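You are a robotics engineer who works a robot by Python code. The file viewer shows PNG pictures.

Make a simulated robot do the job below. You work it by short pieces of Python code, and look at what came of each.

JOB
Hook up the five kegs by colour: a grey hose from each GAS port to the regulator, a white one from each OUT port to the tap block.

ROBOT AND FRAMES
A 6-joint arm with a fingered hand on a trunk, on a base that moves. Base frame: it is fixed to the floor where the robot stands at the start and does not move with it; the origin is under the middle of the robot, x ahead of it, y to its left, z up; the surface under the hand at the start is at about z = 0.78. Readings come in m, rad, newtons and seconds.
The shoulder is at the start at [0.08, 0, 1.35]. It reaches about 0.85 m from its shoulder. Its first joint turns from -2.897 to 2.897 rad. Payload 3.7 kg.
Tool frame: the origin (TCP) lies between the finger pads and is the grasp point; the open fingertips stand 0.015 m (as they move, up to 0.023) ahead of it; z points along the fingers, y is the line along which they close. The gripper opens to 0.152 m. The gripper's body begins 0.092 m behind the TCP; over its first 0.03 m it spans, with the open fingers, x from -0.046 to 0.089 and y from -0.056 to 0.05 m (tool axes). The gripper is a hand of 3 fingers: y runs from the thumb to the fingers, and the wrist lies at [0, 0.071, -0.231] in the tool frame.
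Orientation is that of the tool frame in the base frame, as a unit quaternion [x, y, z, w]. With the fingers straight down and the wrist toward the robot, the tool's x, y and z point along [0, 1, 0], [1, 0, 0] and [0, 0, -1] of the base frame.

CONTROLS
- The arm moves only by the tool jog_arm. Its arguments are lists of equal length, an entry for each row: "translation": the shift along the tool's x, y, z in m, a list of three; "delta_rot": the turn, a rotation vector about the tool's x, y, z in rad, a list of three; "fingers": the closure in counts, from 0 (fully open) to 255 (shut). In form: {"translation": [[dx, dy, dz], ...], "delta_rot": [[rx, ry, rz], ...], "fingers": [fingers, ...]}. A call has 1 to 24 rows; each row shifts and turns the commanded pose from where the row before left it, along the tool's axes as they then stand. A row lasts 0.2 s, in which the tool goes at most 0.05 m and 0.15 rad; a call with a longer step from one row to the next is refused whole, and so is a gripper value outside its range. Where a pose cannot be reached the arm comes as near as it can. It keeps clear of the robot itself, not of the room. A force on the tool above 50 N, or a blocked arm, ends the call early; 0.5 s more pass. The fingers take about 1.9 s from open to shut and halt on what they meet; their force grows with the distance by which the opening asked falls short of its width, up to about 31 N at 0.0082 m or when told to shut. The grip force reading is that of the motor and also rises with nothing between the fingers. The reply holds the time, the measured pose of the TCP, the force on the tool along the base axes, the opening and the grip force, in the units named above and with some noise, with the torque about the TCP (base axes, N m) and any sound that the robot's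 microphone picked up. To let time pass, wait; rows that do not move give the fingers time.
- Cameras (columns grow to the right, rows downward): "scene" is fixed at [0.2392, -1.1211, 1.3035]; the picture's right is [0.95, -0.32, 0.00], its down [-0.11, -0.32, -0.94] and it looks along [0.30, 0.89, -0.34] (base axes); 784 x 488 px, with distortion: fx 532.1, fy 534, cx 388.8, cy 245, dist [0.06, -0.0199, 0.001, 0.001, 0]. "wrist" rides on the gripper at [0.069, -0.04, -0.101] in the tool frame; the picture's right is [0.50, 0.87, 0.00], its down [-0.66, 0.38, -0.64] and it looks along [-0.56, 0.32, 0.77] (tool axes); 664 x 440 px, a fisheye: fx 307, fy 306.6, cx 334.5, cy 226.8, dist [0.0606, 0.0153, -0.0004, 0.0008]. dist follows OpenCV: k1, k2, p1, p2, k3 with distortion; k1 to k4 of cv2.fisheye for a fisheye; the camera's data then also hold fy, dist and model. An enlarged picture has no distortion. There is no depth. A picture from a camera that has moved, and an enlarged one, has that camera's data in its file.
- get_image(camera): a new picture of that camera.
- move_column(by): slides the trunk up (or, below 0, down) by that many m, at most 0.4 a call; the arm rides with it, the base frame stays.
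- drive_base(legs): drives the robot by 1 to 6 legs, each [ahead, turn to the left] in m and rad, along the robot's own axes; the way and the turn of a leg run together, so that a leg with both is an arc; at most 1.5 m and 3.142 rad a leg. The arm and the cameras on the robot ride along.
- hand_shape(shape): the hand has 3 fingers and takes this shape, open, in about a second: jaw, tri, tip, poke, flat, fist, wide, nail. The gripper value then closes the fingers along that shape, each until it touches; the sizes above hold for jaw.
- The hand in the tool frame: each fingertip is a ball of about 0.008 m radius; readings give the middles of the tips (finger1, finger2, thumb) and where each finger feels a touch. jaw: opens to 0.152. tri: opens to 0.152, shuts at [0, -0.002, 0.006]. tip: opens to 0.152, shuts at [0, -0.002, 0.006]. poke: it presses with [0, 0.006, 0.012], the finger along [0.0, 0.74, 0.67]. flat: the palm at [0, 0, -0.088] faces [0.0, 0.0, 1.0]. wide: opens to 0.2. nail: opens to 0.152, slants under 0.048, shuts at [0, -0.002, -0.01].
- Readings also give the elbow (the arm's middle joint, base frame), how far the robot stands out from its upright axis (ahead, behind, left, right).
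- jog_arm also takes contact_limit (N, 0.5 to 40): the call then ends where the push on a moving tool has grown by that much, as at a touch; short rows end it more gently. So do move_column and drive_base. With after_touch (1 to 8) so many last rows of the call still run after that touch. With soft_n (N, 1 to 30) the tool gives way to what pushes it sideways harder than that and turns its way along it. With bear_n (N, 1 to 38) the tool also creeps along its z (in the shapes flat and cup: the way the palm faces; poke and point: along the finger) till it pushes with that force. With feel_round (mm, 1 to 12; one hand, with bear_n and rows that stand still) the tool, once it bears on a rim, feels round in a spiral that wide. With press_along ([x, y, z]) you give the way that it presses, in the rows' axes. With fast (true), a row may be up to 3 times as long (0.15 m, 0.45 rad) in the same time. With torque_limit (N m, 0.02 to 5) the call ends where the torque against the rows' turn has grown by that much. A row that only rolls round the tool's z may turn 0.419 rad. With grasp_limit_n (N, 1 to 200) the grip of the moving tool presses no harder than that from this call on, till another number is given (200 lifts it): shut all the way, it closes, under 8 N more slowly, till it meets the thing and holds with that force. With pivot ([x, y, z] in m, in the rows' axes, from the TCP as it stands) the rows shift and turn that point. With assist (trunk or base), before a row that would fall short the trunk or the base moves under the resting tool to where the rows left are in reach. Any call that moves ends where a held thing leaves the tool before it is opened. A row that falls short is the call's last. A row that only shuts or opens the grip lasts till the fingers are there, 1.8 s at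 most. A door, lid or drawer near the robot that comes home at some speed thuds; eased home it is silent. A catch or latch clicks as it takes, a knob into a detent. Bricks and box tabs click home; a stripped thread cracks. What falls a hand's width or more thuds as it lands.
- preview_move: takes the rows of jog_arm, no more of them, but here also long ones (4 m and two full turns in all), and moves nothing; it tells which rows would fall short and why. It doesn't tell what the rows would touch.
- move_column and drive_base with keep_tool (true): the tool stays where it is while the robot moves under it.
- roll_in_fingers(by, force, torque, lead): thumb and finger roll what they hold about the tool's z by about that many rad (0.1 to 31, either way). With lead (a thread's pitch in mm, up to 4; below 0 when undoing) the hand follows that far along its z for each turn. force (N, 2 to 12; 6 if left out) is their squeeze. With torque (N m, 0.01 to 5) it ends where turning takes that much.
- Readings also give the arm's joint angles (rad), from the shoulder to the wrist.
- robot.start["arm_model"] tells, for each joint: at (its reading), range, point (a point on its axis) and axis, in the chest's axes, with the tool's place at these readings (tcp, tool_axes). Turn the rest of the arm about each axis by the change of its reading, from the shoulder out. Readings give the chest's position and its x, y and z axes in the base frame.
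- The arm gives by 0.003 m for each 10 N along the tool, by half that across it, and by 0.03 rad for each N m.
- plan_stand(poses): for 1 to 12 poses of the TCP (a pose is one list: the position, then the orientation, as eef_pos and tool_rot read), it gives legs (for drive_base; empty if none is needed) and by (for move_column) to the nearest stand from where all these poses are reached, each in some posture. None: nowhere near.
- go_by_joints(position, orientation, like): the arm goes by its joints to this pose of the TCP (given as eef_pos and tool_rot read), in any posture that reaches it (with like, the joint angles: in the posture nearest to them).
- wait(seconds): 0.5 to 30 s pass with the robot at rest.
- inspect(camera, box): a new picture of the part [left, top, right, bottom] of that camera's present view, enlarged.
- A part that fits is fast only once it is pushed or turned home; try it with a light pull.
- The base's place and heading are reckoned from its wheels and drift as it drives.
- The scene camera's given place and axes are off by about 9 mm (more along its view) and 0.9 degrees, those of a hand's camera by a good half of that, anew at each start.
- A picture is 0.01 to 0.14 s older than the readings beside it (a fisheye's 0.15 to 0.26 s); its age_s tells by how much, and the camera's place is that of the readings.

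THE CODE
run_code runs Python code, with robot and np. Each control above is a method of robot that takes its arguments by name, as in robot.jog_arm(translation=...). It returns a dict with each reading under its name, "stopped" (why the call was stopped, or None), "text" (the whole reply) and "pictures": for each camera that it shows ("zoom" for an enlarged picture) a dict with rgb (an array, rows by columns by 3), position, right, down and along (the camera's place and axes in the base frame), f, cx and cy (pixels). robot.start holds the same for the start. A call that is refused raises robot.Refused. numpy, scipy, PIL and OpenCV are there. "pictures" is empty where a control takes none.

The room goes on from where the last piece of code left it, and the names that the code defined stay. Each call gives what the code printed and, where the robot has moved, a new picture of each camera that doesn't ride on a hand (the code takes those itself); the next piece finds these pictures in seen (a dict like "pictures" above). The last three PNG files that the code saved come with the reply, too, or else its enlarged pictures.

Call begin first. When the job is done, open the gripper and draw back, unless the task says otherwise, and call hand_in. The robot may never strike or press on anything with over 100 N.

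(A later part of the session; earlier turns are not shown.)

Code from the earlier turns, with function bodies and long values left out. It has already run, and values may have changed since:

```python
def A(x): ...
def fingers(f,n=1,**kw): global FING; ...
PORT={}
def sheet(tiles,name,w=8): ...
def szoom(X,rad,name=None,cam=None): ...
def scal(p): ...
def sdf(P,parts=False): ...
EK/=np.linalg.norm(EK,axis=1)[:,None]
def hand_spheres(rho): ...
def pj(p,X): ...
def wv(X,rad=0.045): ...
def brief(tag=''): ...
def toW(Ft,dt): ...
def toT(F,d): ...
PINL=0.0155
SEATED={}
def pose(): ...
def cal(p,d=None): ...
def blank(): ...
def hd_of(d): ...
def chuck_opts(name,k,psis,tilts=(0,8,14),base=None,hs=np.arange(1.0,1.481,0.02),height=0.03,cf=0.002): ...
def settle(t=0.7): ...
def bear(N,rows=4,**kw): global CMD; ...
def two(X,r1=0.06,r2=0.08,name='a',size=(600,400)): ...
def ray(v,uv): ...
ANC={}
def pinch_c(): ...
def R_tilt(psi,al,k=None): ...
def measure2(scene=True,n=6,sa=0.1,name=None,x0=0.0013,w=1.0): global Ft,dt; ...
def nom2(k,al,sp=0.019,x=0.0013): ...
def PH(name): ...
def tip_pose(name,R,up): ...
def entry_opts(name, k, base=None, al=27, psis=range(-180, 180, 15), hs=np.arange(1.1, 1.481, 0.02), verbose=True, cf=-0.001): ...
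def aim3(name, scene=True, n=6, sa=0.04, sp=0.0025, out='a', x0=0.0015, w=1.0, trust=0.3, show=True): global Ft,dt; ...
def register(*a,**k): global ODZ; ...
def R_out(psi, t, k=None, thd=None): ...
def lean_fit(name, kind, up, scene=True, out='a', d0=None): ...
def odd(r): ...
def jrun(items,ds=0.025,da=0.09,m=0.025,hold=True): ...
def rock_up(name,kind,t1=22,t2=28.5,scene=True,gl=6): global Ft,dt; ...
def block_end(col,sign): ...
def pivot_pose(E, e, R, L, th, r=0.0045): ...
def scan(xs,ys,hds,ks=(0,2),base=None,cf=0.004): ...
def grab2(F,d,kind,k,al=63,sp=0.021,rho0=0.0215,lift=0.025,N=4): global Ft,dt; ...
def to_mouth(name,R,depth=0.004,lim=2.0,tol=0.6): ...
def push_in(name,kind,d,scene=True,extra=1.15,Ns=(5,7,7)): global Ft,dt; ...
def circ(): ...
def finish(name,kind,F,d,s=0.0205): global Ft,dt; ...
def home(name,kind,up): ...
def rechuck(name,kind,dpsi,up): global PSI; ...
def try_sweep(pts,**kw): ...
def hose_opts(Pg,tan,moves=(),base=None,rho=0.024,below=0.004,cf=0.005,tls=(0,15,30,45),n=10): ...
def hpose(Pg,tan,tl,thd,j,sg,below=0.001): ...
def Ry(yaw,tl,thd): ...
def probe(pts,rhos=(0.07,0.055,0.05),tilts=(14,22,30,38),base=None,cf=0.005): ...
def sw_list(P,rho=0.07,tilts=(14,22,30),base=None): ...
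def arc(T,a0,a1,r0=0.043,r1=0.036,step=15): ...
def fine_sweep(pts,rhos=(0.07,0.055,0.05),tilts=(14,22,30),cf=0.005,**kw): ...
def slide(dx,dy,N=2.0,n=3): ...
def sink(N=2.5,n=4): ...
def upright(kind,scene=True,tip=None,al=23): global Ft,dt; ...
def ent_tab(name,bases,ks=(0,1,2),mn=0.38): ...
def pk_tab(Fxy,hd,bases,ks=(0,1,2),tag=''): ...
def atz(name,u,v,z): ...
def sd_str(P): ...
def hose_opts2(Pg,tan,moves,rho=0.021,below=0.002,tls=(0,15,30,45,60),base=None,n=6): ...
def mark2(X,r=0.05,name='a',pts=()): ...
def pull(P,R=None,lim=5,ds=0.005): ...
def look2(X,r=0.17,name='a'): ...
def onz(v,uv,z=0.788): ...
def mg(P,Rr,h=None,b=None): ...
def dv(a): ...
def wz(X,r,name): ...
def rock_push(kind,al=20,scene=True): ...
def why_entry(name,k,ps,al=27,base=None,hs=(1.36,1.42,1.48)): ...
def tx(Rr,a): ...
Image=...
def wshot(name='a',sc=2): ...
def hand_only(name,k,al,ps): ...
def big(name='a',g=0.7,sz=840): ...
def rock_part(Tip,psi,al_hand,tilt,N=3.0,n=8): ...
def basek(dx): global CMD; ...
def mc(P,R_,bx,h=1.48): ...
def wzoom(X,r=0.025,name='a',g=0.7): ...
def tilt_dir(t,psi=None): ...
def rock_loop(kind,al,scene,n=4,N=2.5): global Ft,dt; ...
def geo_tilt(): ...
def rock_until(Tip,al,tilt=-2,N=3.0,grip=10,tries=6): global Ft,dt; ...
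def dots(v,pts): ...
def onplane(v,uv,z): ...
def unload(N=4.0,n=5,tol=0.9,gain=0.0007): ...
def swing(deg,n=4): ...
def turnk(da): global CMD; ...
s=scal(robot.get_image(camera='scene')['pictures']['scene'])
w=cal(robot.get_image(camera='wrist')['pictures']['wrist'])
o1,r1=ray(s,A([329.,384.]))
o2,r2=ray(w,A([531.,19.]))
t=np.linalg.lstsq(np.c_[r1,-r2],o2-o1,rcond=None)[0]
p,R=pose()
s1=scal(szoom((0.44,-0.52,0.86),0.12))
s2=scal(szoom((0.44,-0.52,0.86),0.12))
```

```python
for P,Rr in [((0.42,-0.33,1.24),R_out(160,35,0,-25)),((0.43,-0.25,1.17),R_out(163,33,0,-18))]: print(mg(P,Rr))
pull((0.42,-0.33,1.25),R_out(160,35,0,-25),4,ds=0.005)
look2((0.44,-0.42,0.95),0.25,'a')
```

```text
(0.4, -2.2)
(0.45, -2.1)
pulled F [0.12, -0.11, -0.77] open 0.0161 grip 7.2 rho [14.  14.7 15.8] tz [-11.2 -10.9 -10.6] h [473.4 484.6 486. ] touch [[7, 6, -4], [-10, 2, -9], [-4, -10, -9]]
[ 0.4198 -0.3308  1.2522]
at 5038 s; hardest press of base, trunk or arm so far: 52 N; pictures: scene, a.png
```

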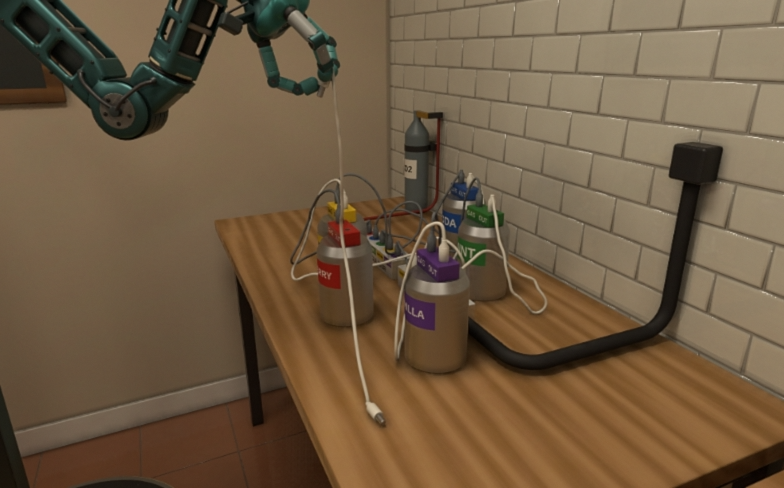

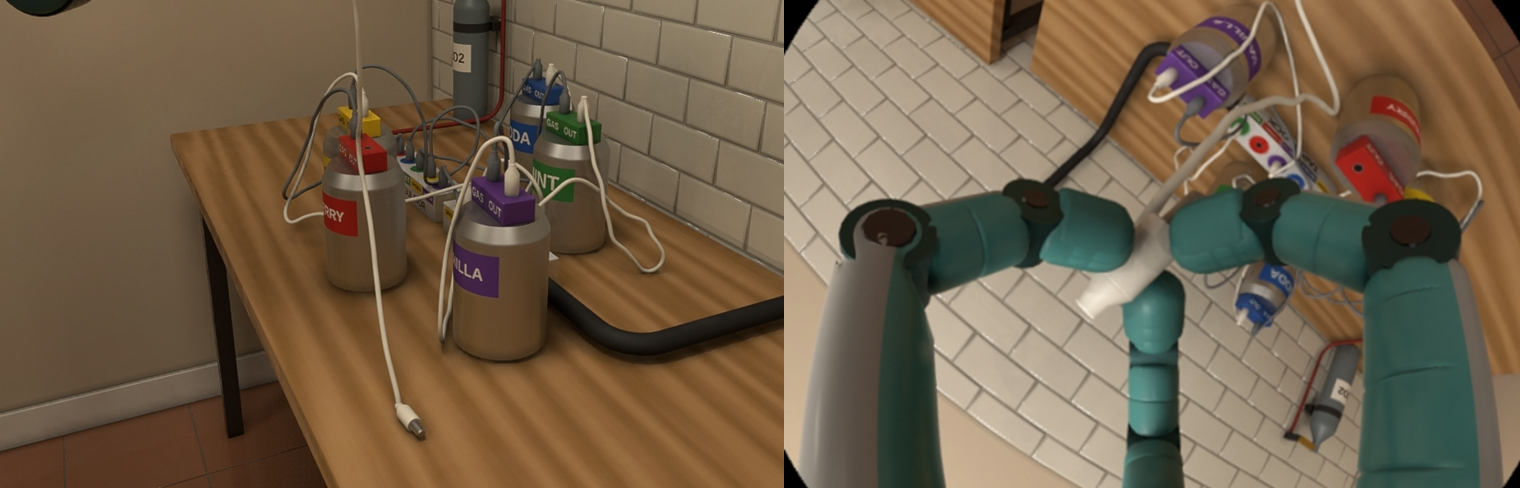

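```python
pull((0.435,-0.25,1.17),R_out(163,33,0,-18),4,ds=0.005)
o=entry_opts('out_red',0,None,28,psis=range(140,200,8))
print(chuck_opts('out_red',0,range(140,200,8),tilts=(0,)))
look2((0.46,-0.28,1.0),0.22,'a')
```

```text
pulled F [0.09, -0.53, -0.47] open 0.016 grip 8.1 rho [14.  14.7 15.8] tz [-11.2 -10.9 -10.6] h [390.7 401.7 402.2] touch [[7, 6, -4], [-10, 2, -8], [-3, -10, -9]]
[ 0.4348 -0.2502  1.1689]
   0 (0.447, 140, 1.48, 0.001, 0.008, [-0.06, 0.6, 0.95, -1.02, -1.47, -1.1], (1.28, 1.48))
   0 (0.487, 148, 1.48, 0.001, 0.008, [-0.04, 0.53, 1.08, -1.0, -1.37, -1.24], (1.24, 1.48))
   0 (0.532, 156, 1.48, 0.001, 0.009, [-0.02, 0.47, 1.18, -0.95, -1.26, -1.37], (1.2, 1.48))
   0 (0.572, 164, 1.48, 0.002, 0.009, [0.01, 0.42, 1.26, -0.89, -1.14, -1.51], (1.18, 1.48))
   0 (0.587, 172, 1.48, 0.002, 0.005, [0.05, 0.38, 1.33, -0.79, -1.03, -1.66], (1.16, 1.48))
   0 (0.594, 180, 1.48, 0.003, 0.001, [0.09, 0.35, 1.37, -0.67, -0.92, -1.84], (1.14, 1.48))
[(0.37, 140, 0, 1.42, 0.09, 0.048, 0.014), (0.46, 148, 0, 1.44, 0.16, 0.05, 0.014), (0.54, 156, 0, 1.44, 0.24, 0.052, 0.014), (0.6, 164, 0, 1.44, 0.3, 0.052, 0.014), (0.6, 172, 0, 1.46, 0.36, 0.051, 0.014), (0.6, 180, 0, 1.48, 0.34, 0.05, 0.009), (0.59, 188, 0, 1.48, 0.41, 0.048, 0.003)]
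at 5044 s; hardest press of base, trunk or arm so far: 52 N; pictures: scene, a.png
```

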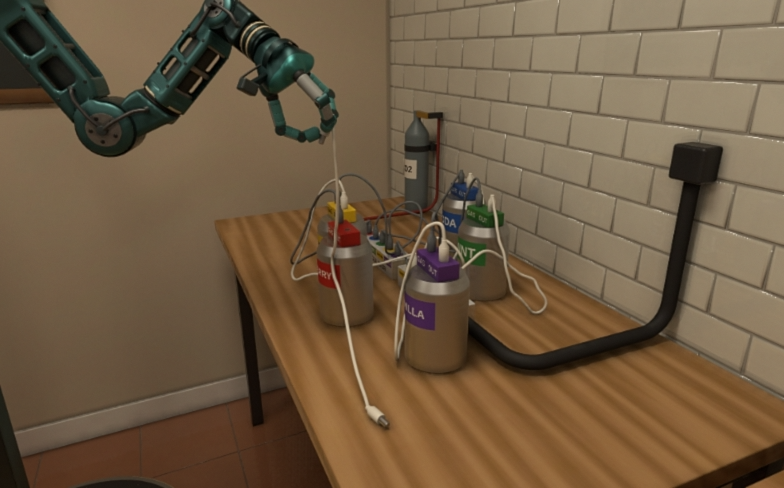

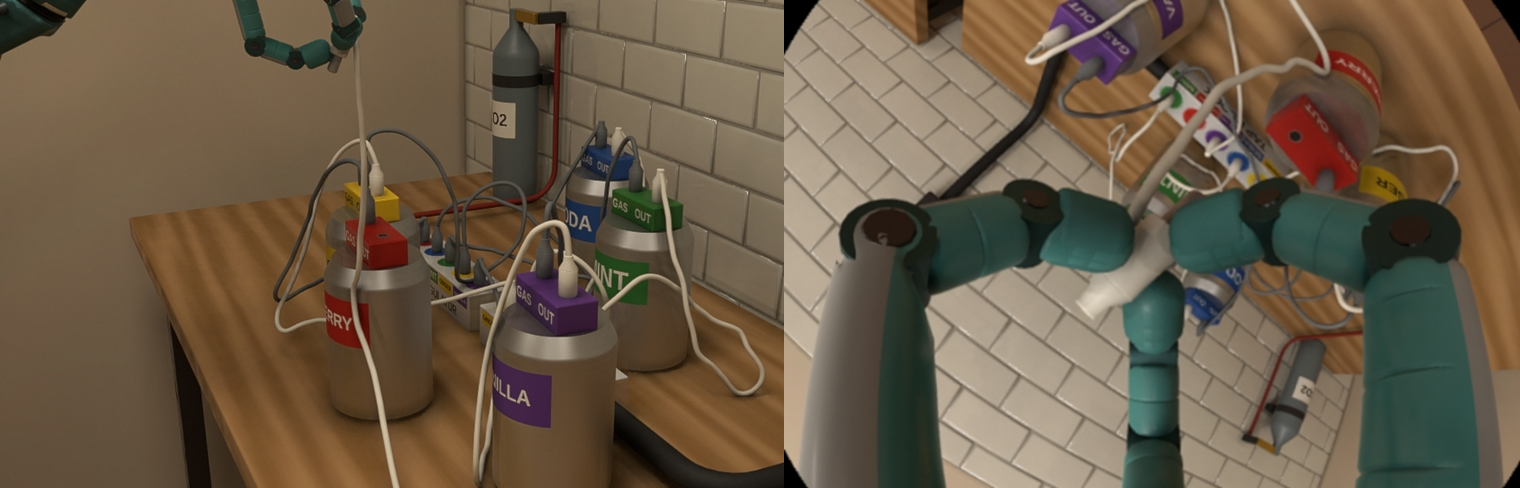

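```python
print(SEATED.keys())
register(half=0.02,apply=False,mindown=0.5)
print(PORT['out_red'],PORT['tap_red'],ANC.get(('out_red','w')),ANC.get(('out_red','s')))
v=wv(PORT['out_red'],0.04); v2=wv(PORT['tap_red'],0.06)
sheet([dots(v,[PORT['out_red'],PORT['gas_red']]) if False else v['rgb'],v2['rgb']],'a.png',2)
print(pj(v,A([PORT['out_red'],PORT['gas_red']])),pj(v2,A([PORT['tap_red'],PORT['tap_green']])),v['rgb'].shape)
measure2(scene=True,sa=0.05,name='b')
```

```text
dict_keys(['tap_green', 'out_green', 'tap_purple', 'out_purple', 'gas_purple', 'reg_purple', 'gas_green', 'reg_green', 'gas_blue', 'reg_blue', 'gas_yellow', 'reg_yellow', 'out_blue', 'tap_blue', 'out_yellow', 'tap_yellow', 'gas_red', 'reg_red'])
register 1 ['out_red'] shift mm [-0.9 -0.7  0. ] rot -0.0 resid max 0.0
[ 0.4764 -0.1823  0.9753] [ 0.6667 -0.2179  0.8308] None None
[[306.2989 362.8706]
 [507.2603 591.7845]] [[323.7702 359.3435]
 [162.7934 194.2742]] (664, 664, 3)
  fit 158 tip [19.9  7.1  3.9] [0.827  0.3647 0.4278] [(94, 106, 193), (65, 113, 199)] [[0.4, 0.4]]
  fit 158 tip [18.7  7.6  6.2] [0.78   0.3779 0.4987] [(94, 113, 192), (67, 91, 199)] [[-1.0, -0.8]]
alpha 64.5 side -5.6  sp 16.5  axis offset from pinch (u,v,z) mm [-0.5 -0.3  1. ]
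at 5045 s; hardest press of base, trunk or arm so far: 52 N; pictures: scene, a.png, b.png
```

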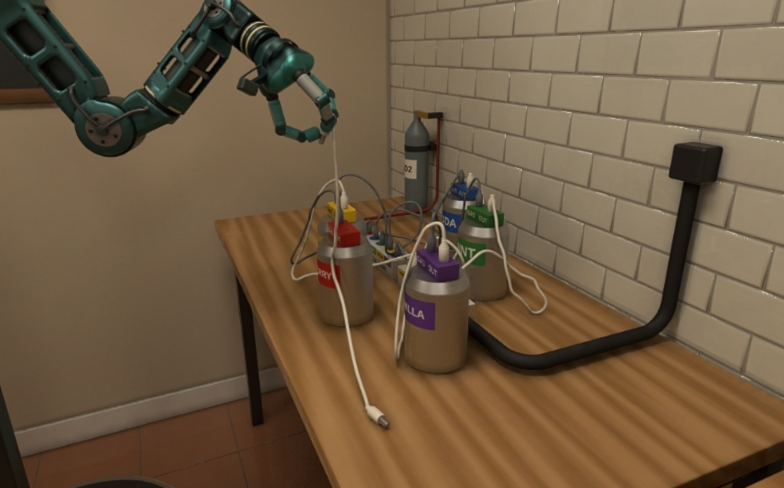

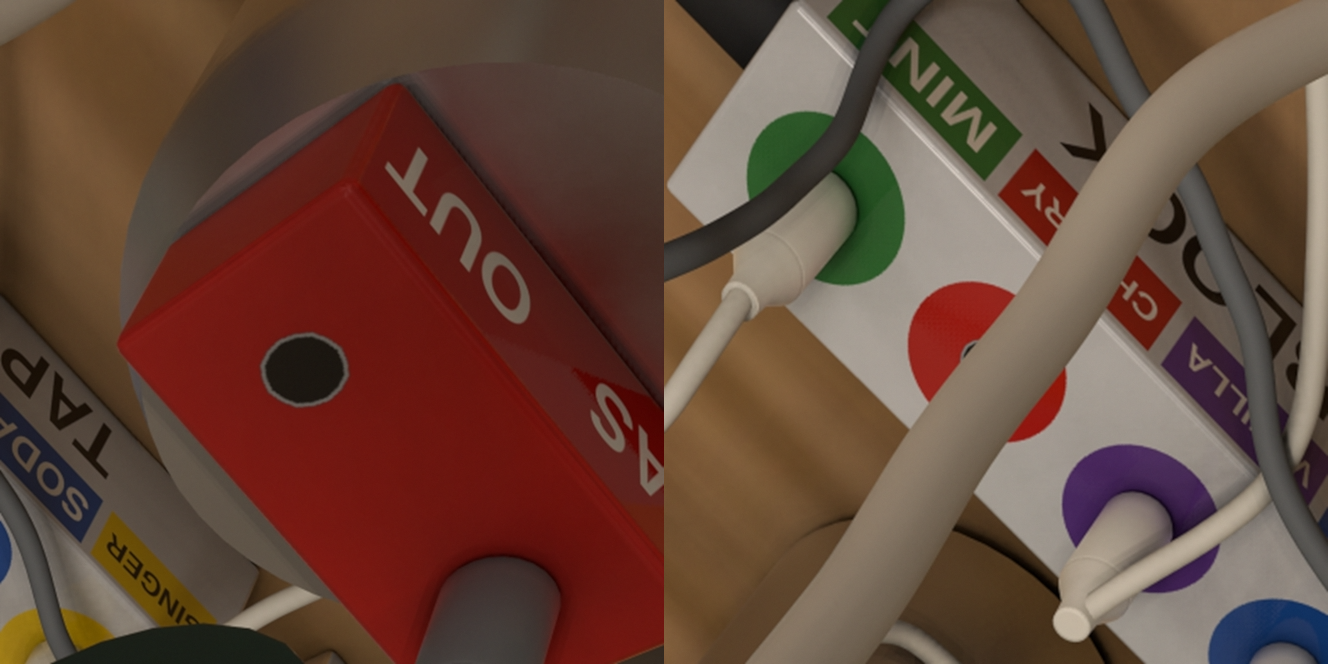

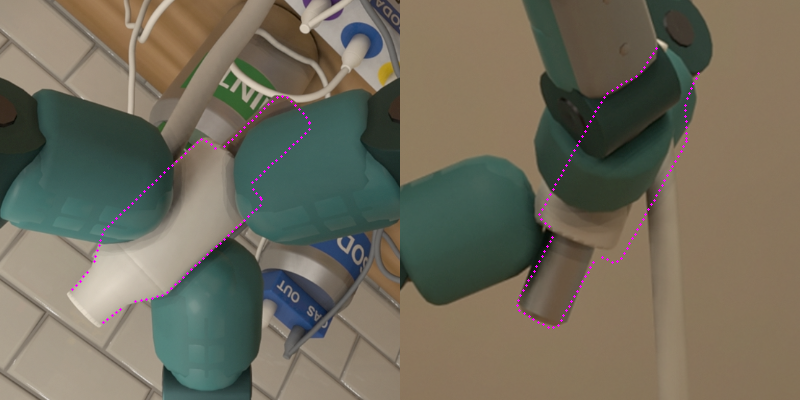

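```python
register(half=0.02,mindown=0.5)
NAME='out_red'; PSI=np.radians(166); ANC.setdefault((NAME,'w'),np.zeros(3))
Ft,dt=nom2(0,56); Rv=R_tilt(PSI,31)
g=tip_pose(NAME,Rv,0.045); print(g[0],mg(g[0],Rv))
pull(g[0]+[-0.01,-0.075,0.05],Rv,4,ds=0.005)
pull(g[0]+[-0.005,-0.07,0.0],Rv,4,ds=0.004)
look2((0.46,-0.26,0.98),0.17,'a')
measure2(scene=True,sa=0.03,name='b')
```

```text
register 1 ['out_red'] shift mm [-0.8 -0.7  0. ] rot -0.0 resid max 0.0
[ 0.4887 -0.1849  1.0391] (0.69, -1.7)
pulled F [0.17, -0.16, -0.38] open 0.016 grip 7.6 rho [14.  16.1 16.2] tz [-11.2 -11.  -11.2] h [313.1 324.6 324.4] touch [[7, 6, -4], [-10, 2, -9], [-3, -10, -9]]
[ 0.478  -0.26    1.0907]
pulled F [-0.25, -0.13, -0.23] open 0.0159 grip 7.4 rho [14.  16.1 16.2] tz [-11.2 -11.  -11.2] h [262.1 273.6 273.4] touch [[7, 6, -4], [-10, 2, -9], [-3, -10, -10]]
[ 0.4831 -0.2541  1.0397]
  fit 131 tip [17.8  5.9  4.9] [0.809  0.3656 0.4602] [(81, 113, 193), (60, 103, 190)] [[-1.7, 1.6]]
  fit 129 tip [17.7  5.9  5. ] [0.8064 0.3663 0.4642] [(80, 111, 193), (59, 102, 190)] [[-1.6, 1.6]]
alpha 62.5 side -5.0  sp 15.7  axis offset from pinch (u,v,z) mm [-0.9 -0.8  1.6]
at 5055 s; hardest press of base, trunk or arm so far: 52 N; pictures: scene, a.png, b.png
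```

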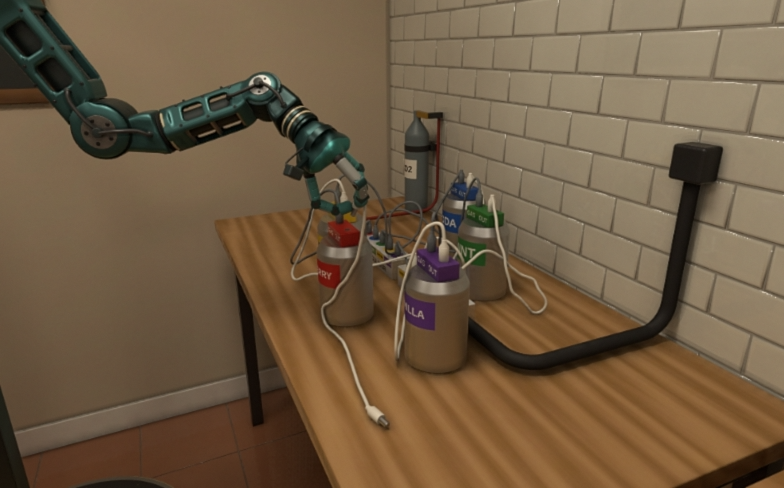

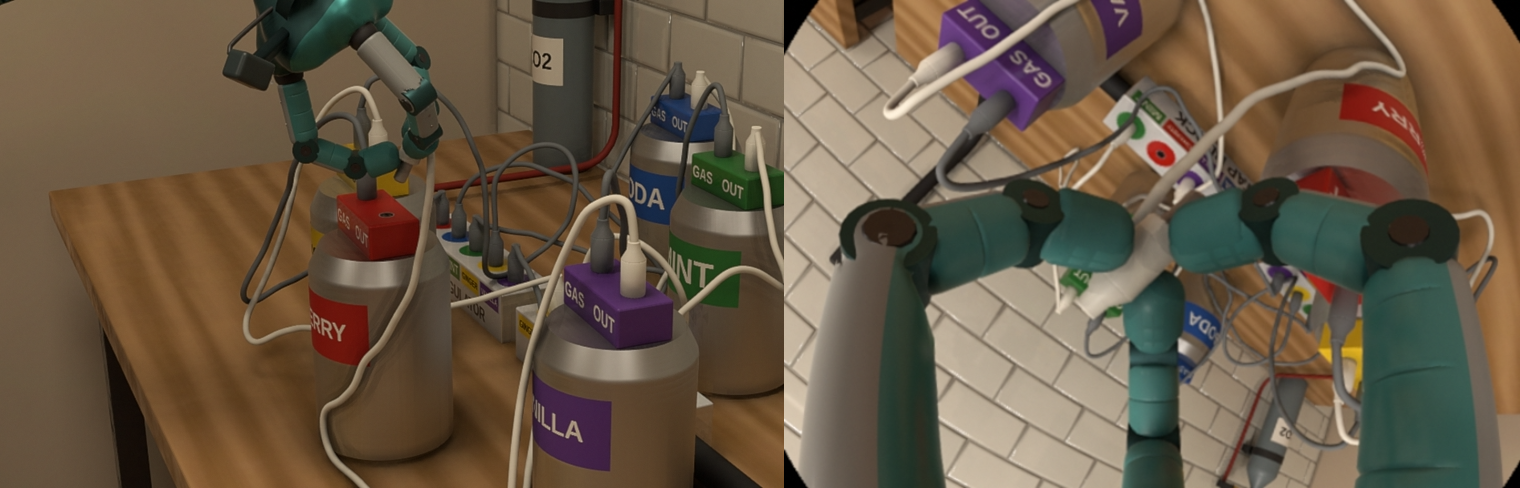

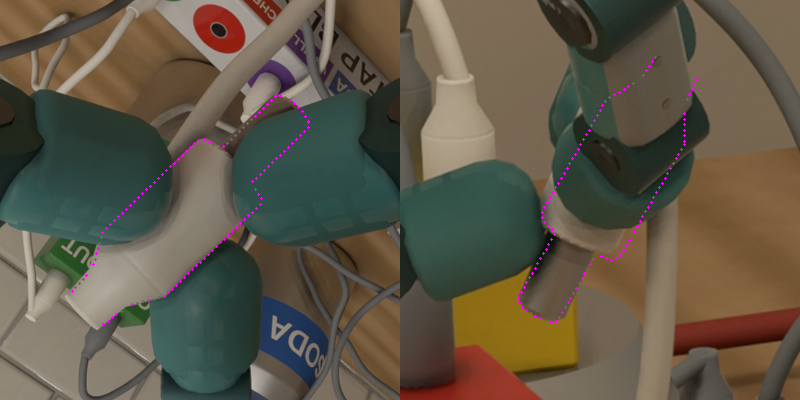

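```python
Rv=R_tilt(PSI,32)
g=tip_pose(NAME,Rv,0.035); pull(g[0],Rv,4,ds=0.004)
e=aim3(NAME,scene=True,x0=0.001,w=1.0,sa=0.03,out='b')
look2((0.47,-0.21,0.98),0.10,'a')
```

```text
pulled F [-0.13, -0.19, -0.26] open 0.0153 grip 8.0 rho [14.  16.1 16.2] tz [ -9.9 -11.  -11.2] h [244.6 257.6 257.4] touch [[6, 5, -4], [-11, 2, -9], [-2, -10, -9]]
[ 0.489  -0.1819  1.0237]
   scene pre-shift [ 1.7 -0.6 -0.5]
alpha 59.8 side -3.9  sp 16.3  axis offset from pinch (u,v,z) mm [-0.9 -0.5  1.4]
   [(76, 101, 194), (66, 126, 191)] [[1.5, 0.7]] fresh tri gap 0.7 hole [-0.1 -0.3  1.3] tip-hole [ 0.2  0.9 32.1] tilt 27.9
at 5061 s; hardest press of base, trunk or arm so far: 52 N; pictures: scene, b.png, a.png
```

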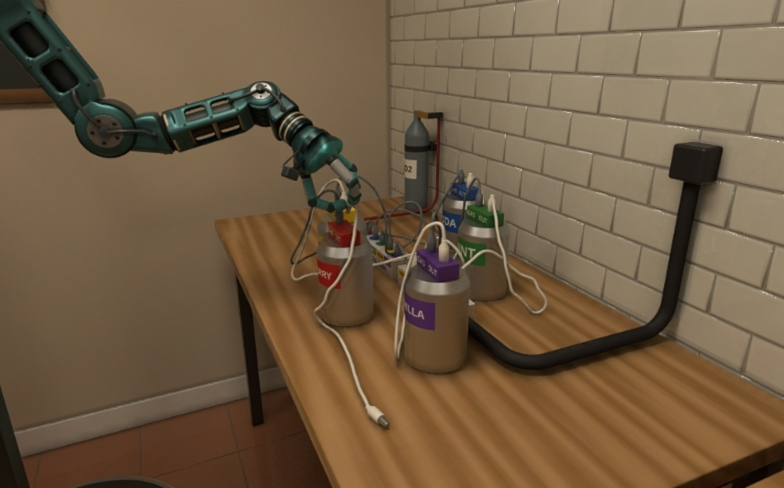

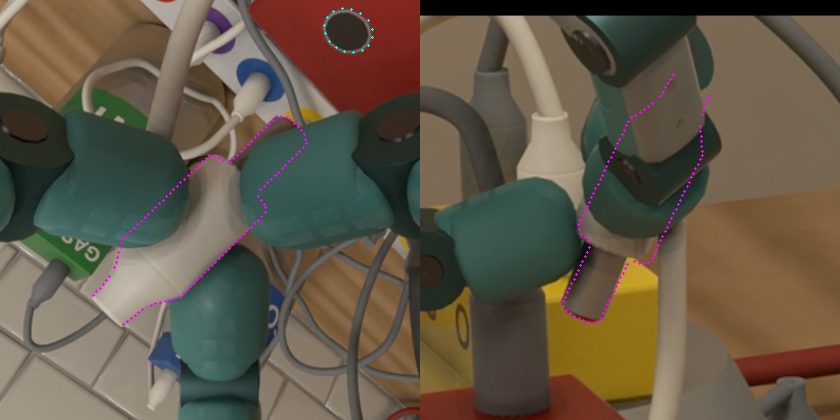

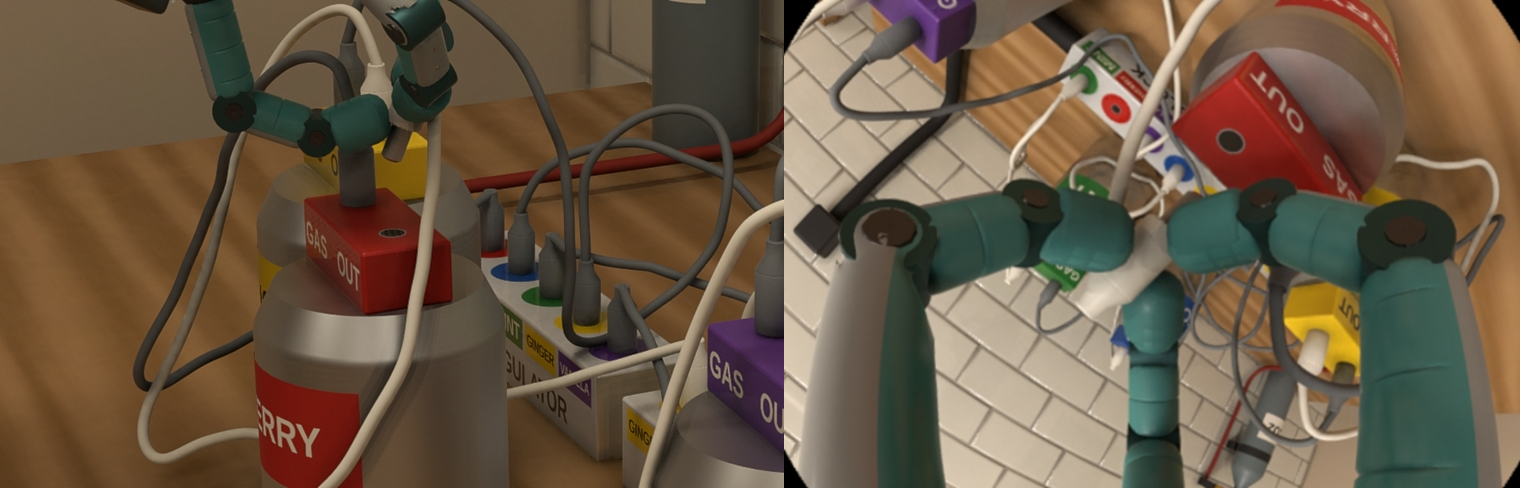

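```python
Rv=R_tilt(PSI,31)
g=tip_pose(NAME,Rv,0.011); pull(g[0],Rv,3,ds=0.003)
e=aim3(NAME,scene=True,x0=0.001,w=0.8,sa=0.03,out='b')
two(PORT[NAME]+[0,0,0.012],0.03,0.035,'a')
```

```text
pulled F [0.05, 0.05, -0.28] open 0.0153 grip 7.7 rho [14.  16.1 16.2] tz [ -9.9 -11.  -11.2] h [224.9 237.6 237.4] touch [[7, 5, -4], [-10, 2, -9], [-3, -10, -9]]
[ 0.4899 -0.1834  1.0037]
   scene pre-shift [ 1.4 -0.2  0.4]
alpha 57.8 side -3.0  sp 16.9  axis offset from pinch (u,v,z) mm [-0.6 -0.4  0.9]
   [(94, 109, 193), (66, 94, 186)] [[-0.6, -0.6]] fresh tri gap 0.1 hole [ 1.3 -0.6  0.5] tip-hole [-0.2  0.1 12.4] tilt 26.7
at 5064 s; hardest press of base, trunk or arm so far: 52 N; pictures: scene, b.png, a.png
```

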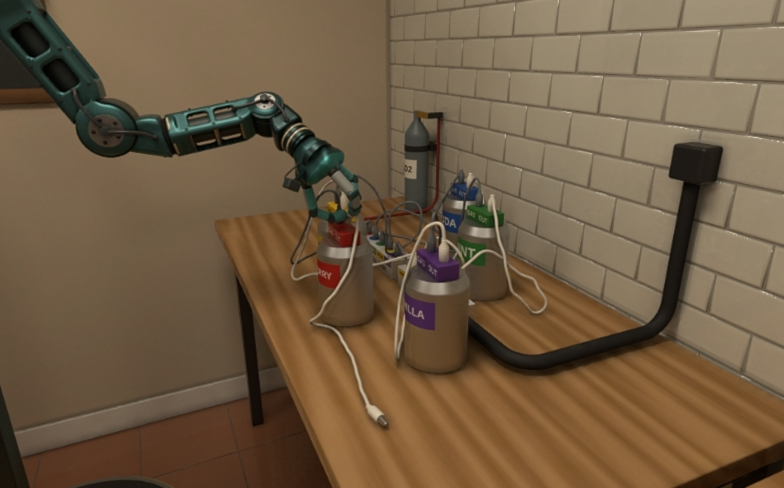

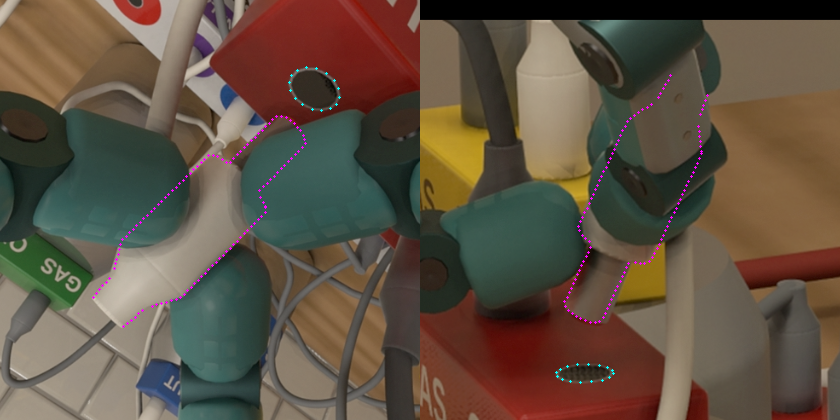

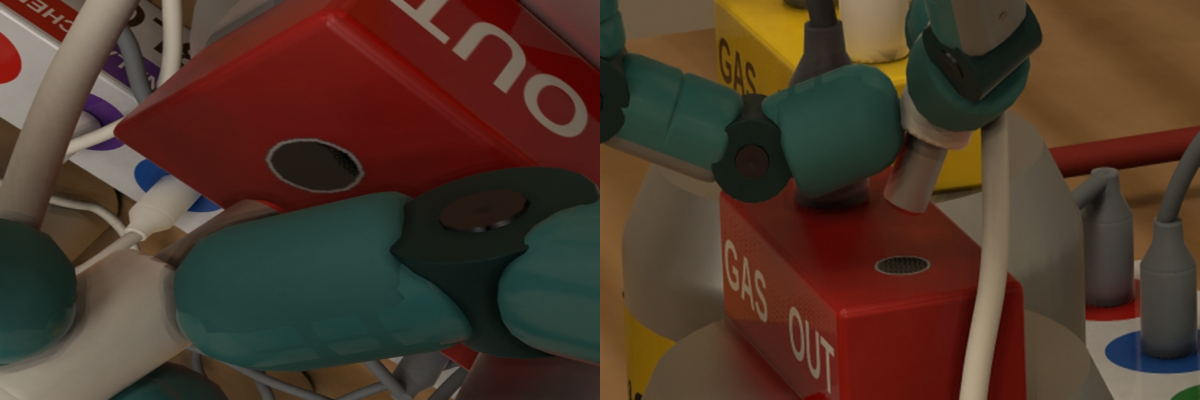

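```python
blank()
H=hand_spheres(0.016); Hs=H.copy(); Hs[0:7]=hand_spheres(0.014)[0:7]
for al in (33,31,29,27,25,23):
    R=R_tilt(PSI,al); g=tip_pose(NAME,R,-0.003); X=g[0]+Hs[:,:3]@R.T; d0=sdf(X)-Hs[:,3]; print(al,(d0[:7]*1000).round(1),(d0[7:21].min()*1000).round(1))
print((X[:7]-PORT[NAME]).round(4),Hs[:7,3])
```

```text
33 [ 6.   1.9 -1.5 12.6 27.4 40.5 45.2] 17.6
31 [ 6.2  2.5 -0.8 13.1 27.8 41.2 44.5] 17.5
29 [ 6.3  3.   0.  13.6 28.3 40.5 43.9] 17.0
27 [ 6.5  3.5  0.8 14.2 28.8 39.7 43.4] 16.4
25 [ 6.6  4.   1.6 14.8 29.3 38.9 43. ] 15.9
23 [ 6.7  4.5  2.4 15.5 29.9 38.1 42.7] 15.3
[[-0.0005  0.0023  0.0149]
 [-0.0111  0.0049  0.0138]
 [-0.0218  0.0076  0.0126]
 [-0.0369  0.0113  0.0216]
 [-0.0521  0.0151  0.0305]
 [-0.0529  0.0153  0.0478]
 [-0.0538  0.0156  0.0652]] [0.008 0.009 0.01  0.011 0.013 0.013 0.013]
at 5064 s; hardest press of base, trunk or arm so far: 52 N; pictures: a.png
```

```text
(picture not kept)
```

```python
Rv=R_tilt(PSI,28.5)
ANC[NAME,'w']=ANC[NAME,'w']+0.0006*A([np.cos(PSI),np.sin(PSI),0])
to_mouth(NAME,Rv); e=sink()
two(PORT[NAME]+[0,0,0.008],0.025,0.025,'a')
```

```text
above [-0.5 -0.8  3.2] 4
STOP: stopped in row 6: the force on the tool changed by as much as was asked; the commanded pos
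mouth [-0.4 -0.4  1. ]
 F [-0.09, 0.3, 0.2] open 0.0143 grip 8.7 rho [14.  14.5 15.2] tz [ -9.9 -10.4 -10.3] h [213.7 224.3 224.2] touch [[8, 6, -4], [-10, 2, -9], [-2, -10, -9]]
sink [-1.7  0.7 -0.2] [-0.56, 0.57, 0.92]
sink [-1.3 -0.  -1.6] [-1.46, 0.56, 1.25]
sink [ 0.6 -1.3 -1.9] [-1.99, 0.56, 1.77]
at 5076 s; hardest press of base, trunk or arm so far: 52 N; pictures: scene, a.png
```

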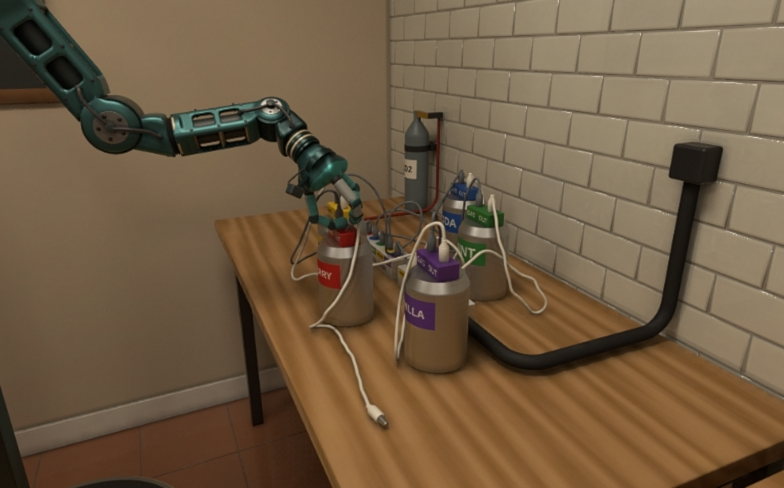

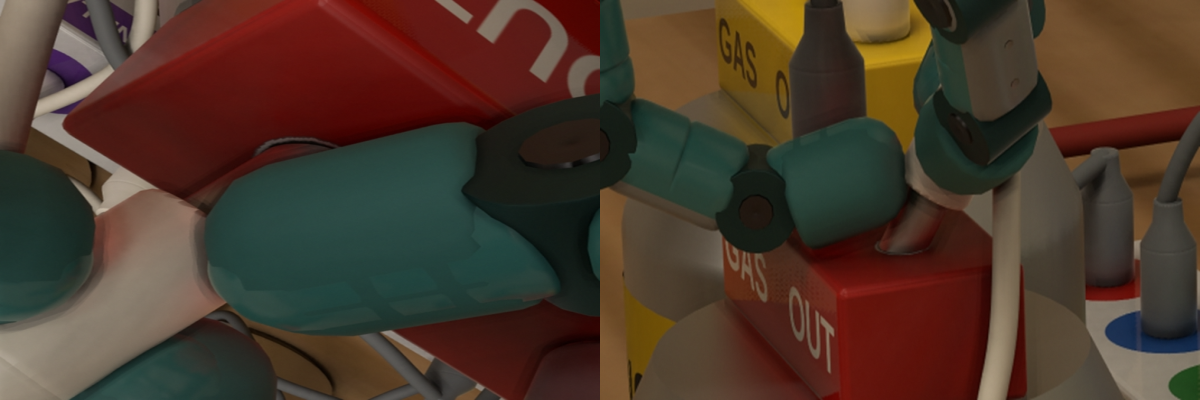

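```python
slide(-1.5,0.6); brief()
two(PORT[NAME]+[0,0,0.008],0.025,0.02,'a')
```

```text
slid [-3.1  0.7 -3.3] [-0.11, 0.12, 2.16]
 F [-0.11, 0.12, 2.16] open 0.0132 grip 8.3 rho [11.8 16.1 15.2] tz [-10.6 -10.  -10.3] h [211.1 220.3 219.9] touch [[6, 4, -5], [-10, 2, -8], [-3, -10, -10]]
at 5078 s; hardest press of base, trunk or arm so far: 52 N; pictures: scene, a.png
```

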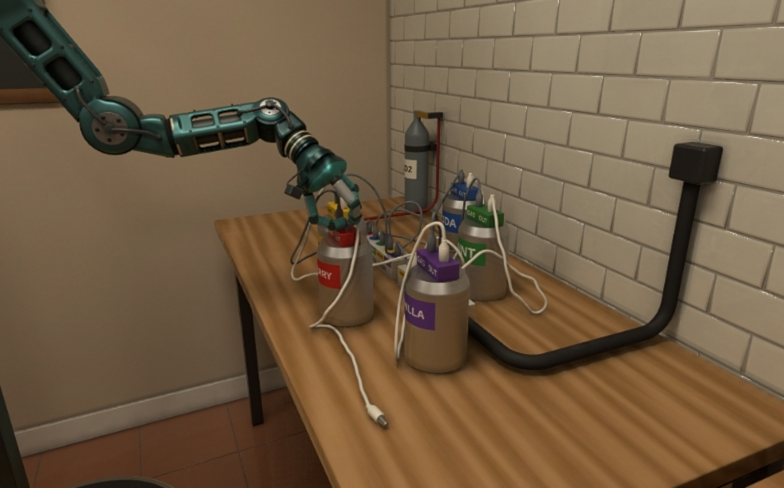

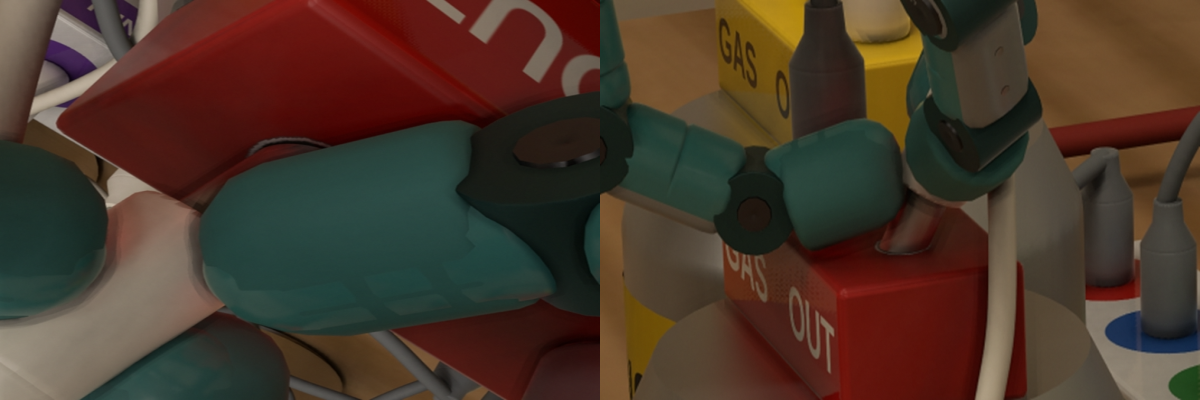

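```python
F,d=toW(Ft,dt)
F,d=lean_fit(NAME,'w',0.0125,scene=True,d0=d,out='b'); print(pinch_c(), geo_tilt())
s=scal(szoom(PORT[NAME]+[0,0,0.006],0.02)); Image.fromarray(s['rgb']).save('a.png'); big('a',0.7,700)
```

```text
lean fit: face [ 7.1 -1.2 11.4] d [-0.482  0.085 -0.872] tilt 29.3 depth 2.4 [(91, 100, 191), (85, 113, 186)]
(array([-0.0067, -0.0047, -0.0098]), np.float64(0.016052603992140403)) [-0.4043  0.0192 -0.9144]
at 5079 s; hardest press of base, trunk or arm so far: 52 N; pictures: b.png, a.png
```

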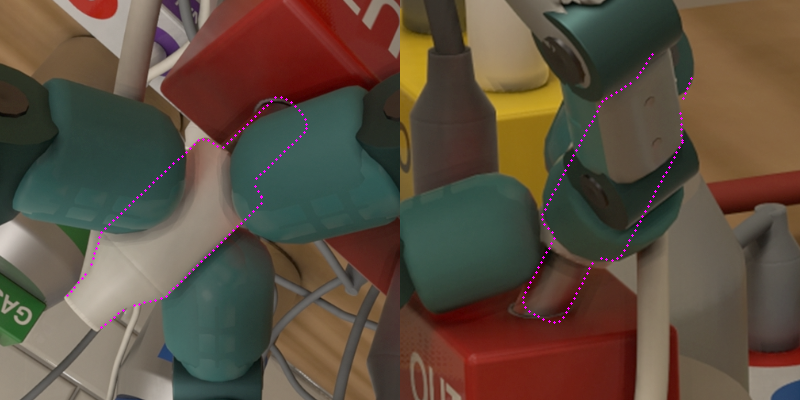

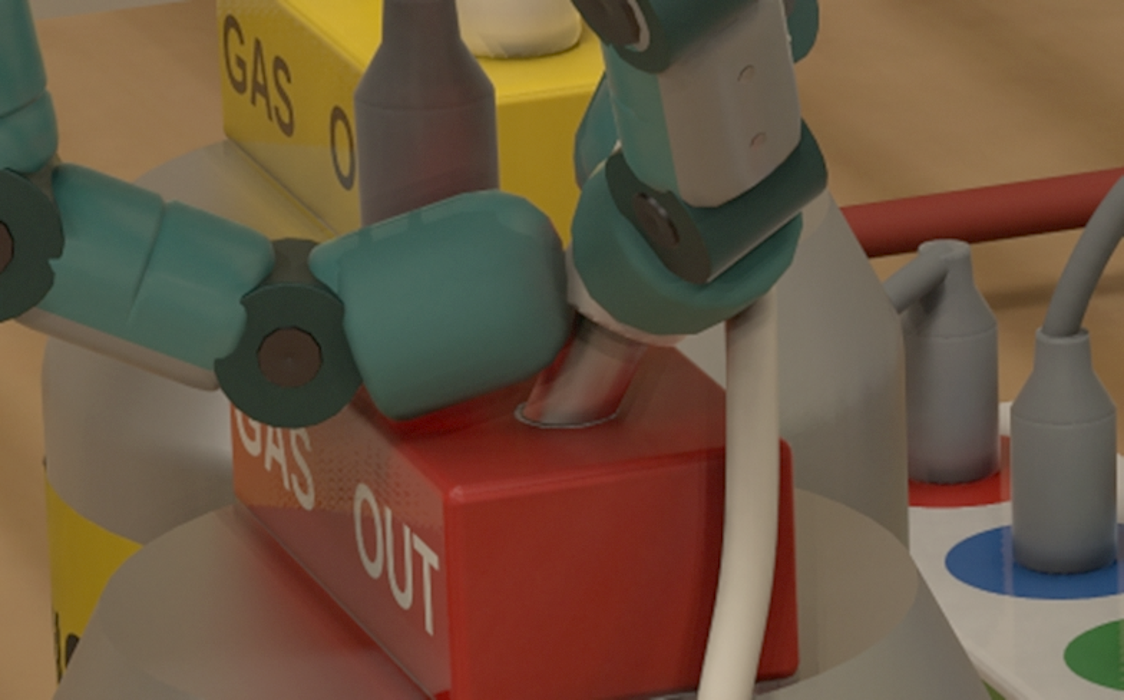

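```python
Tip=F+PINL*d; print((Tip-PH(NAME))*1000)
rock_until(Tip,21,tilt=14,N=2.5,grip=7)
F,d=lean_fit(NAME,'w',0.011,scene=True,d0=geo_tilt(),out='b')
s=scal(szoom(PORT[NAME]+[0,0,0.012],0.025)); Image.fromarray(s['rgb']).save('a.png'); big('a',0.7,600)
```

```text
[-0.3637  0.0751 -2.1107]
None {}
 F [2.5, 0.4, 1.7] open 0.0119 grip 6.9 rho [ 9.6 15.9 14.5] tz [-13.   -8.9  -8.9] h [216.5 219.2 218.5] touch [[4, 0, -6], [-11, 2, -5], [-3, -10, -7]]
lean fit: face [ 5.2 -0.3 11. ] d [-0.381  0.062 -0.923] tilt 22.7 depth 3.5 [(65, 83, 191), (76, 90, 186)]
at 5081 s; hardest press of base, trunk or arm so far: 52 N; pictures: scene, b.png, a.png
```

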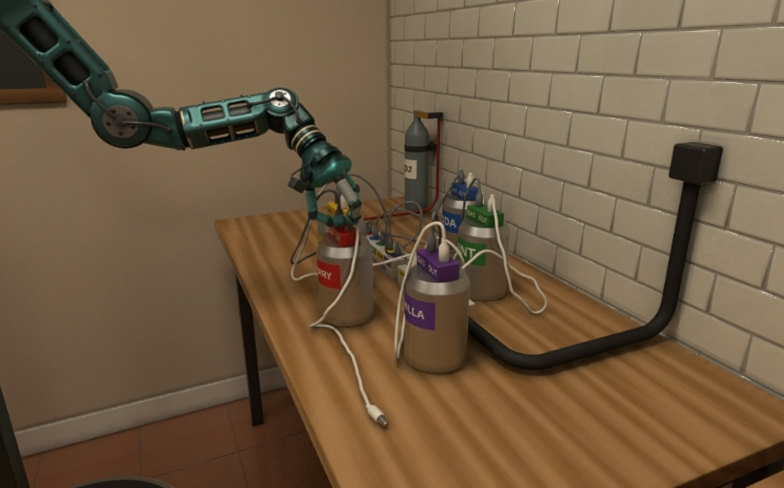

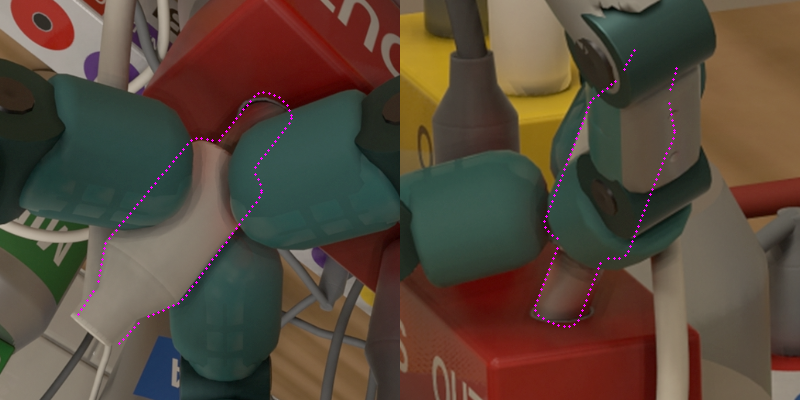

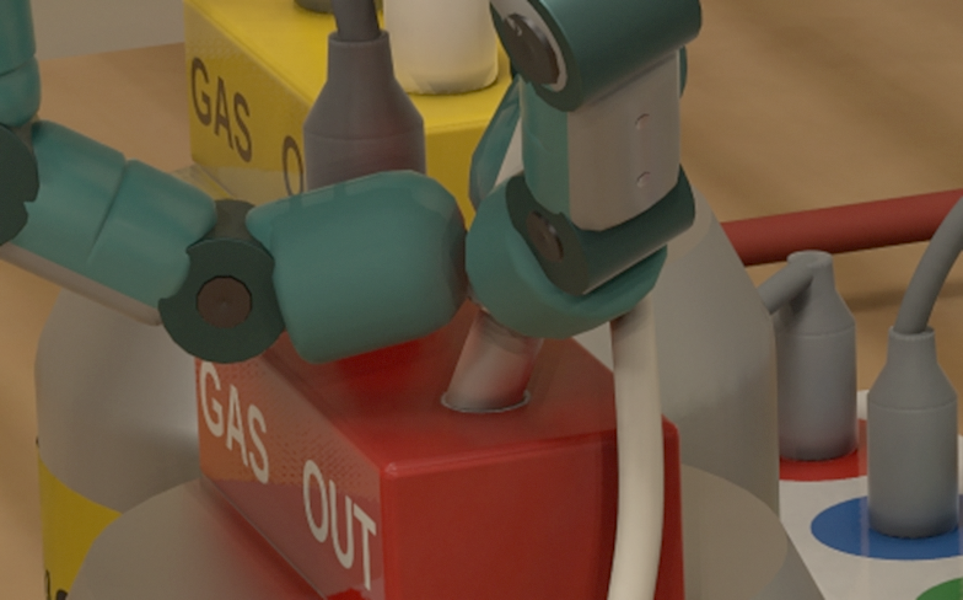

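```python
Ft,dt=toT(F,d); Tip=F+PINL*d; print((Tip-PH(NAME))*1000, pinch_c())
rock_until(Tip,20,tilt=8,N=2.5,grip=6.5)
F,d=lean_fit(NAME,'w',0.010,scene=True,d0=geo_tilt(),out='b')
s=scal(szoom(PORT[NAME]+[0,0,0.012],0.025)); Image.fromarray(s['rgb']).save('a.png'); big('a',0.7,600)
```

```text
[-0.6995  0.7045 -3.2632] (array([-0.0072, -0.0044, -0.0081]), np.float64(0.012568683357776476))
None {}
 F [3.2, -0.5, 2.4] open 0.0107 grip 6.6 rho [ 7.4 15.9 14.5] tz [-12.9  -8.9  -8.9] h [219.5 221.2 220.5] touch [None, [-11, 4, -6], [-5, -10, -5]]
lean fit: face [ 2.2  0.9 14.7] d [-0.166  0.036 -0.985] tilt 9.8 depth 0.6 [(75, 99, 182), (45, 68, 184)]
at 5083 s; hardest press of base, trunk or arm so far: 52 N; pictures: scene, b.png, a.png
```

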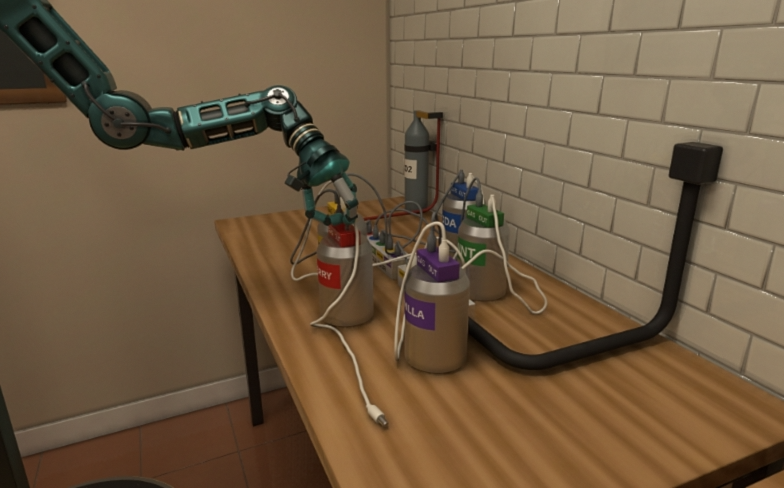

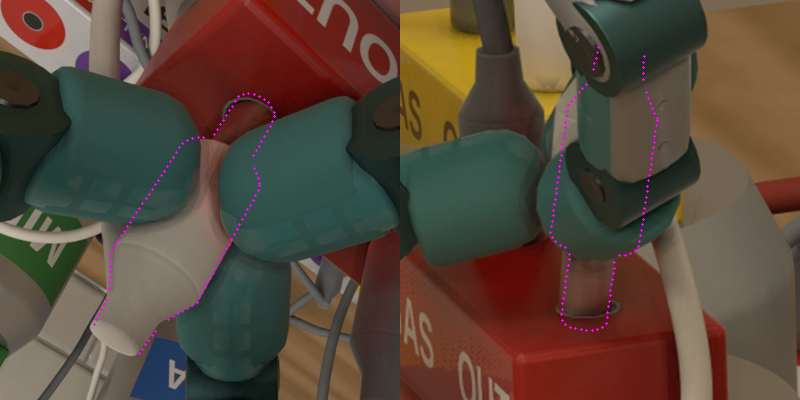

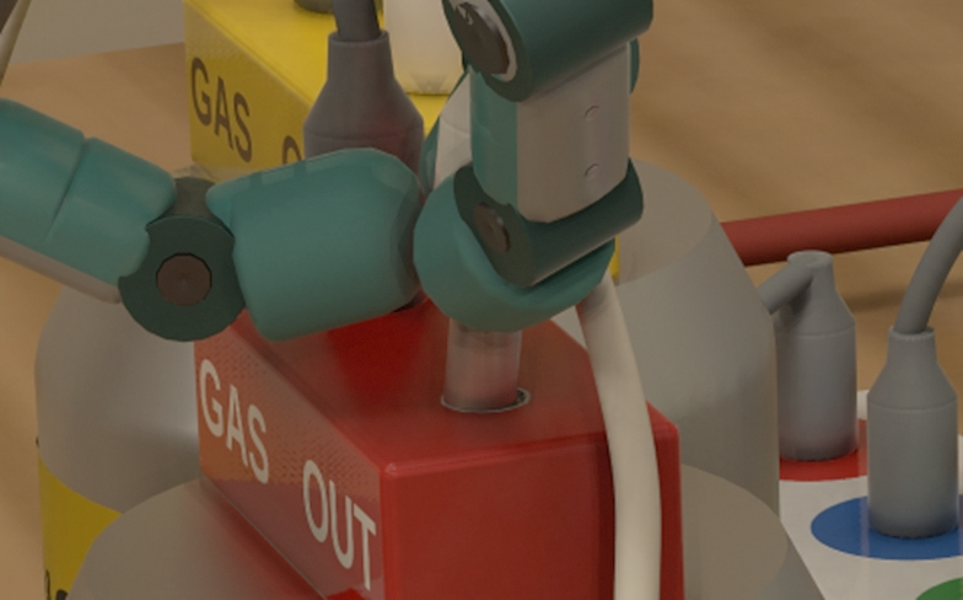

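```python
z0=pose()[0][2]
fingers(255,1,grasp_limit_n=9); bear(3,3); brief(); unload(3.5,n=3); brief(); print((pose()[0][2]-z0)*1000)
s=scal(szoom(PORT[NAME]+[0,0,0.012],0.025)); Image.fromarray(s['rgb']).save('a.png'); big('a',0.7,600)
wzoom(PORT[NAME]+[0,0,0.015],0.03,'b')
```

```text
F [2.68, -0.86, 2.59] open 0.0098 grip 9.0 rho [ 6.6 15.9 14.5] tz [-13.6  -8.9  -8.9] h [220.4 221.2 220.5] touch [[1, -2, -7], [-11, 3, -7], [-4, -9, -5]]
unload [1.57, -0.36, 2.58] [ 476.3 -182.7  989.3]
unload [0.13, 0.38, 3.03] [ 476.7 -182.8  989.1]
 F [0.13, 0.38, 3.03] open 0.0099 grip 9.2 rho [ 6.6 15.9 14.5] tz [-13.6  -8.9  -8.9] h [219.6 220.3 219.8] touch [[1, -1, -6], [-11, 3, -6], [-4, -10, -5]]
-0.8000000000000229
at 5088 s; hardest press of base, trunk or arm so far: 52 N; pictures: scene, a.png, b.png
```

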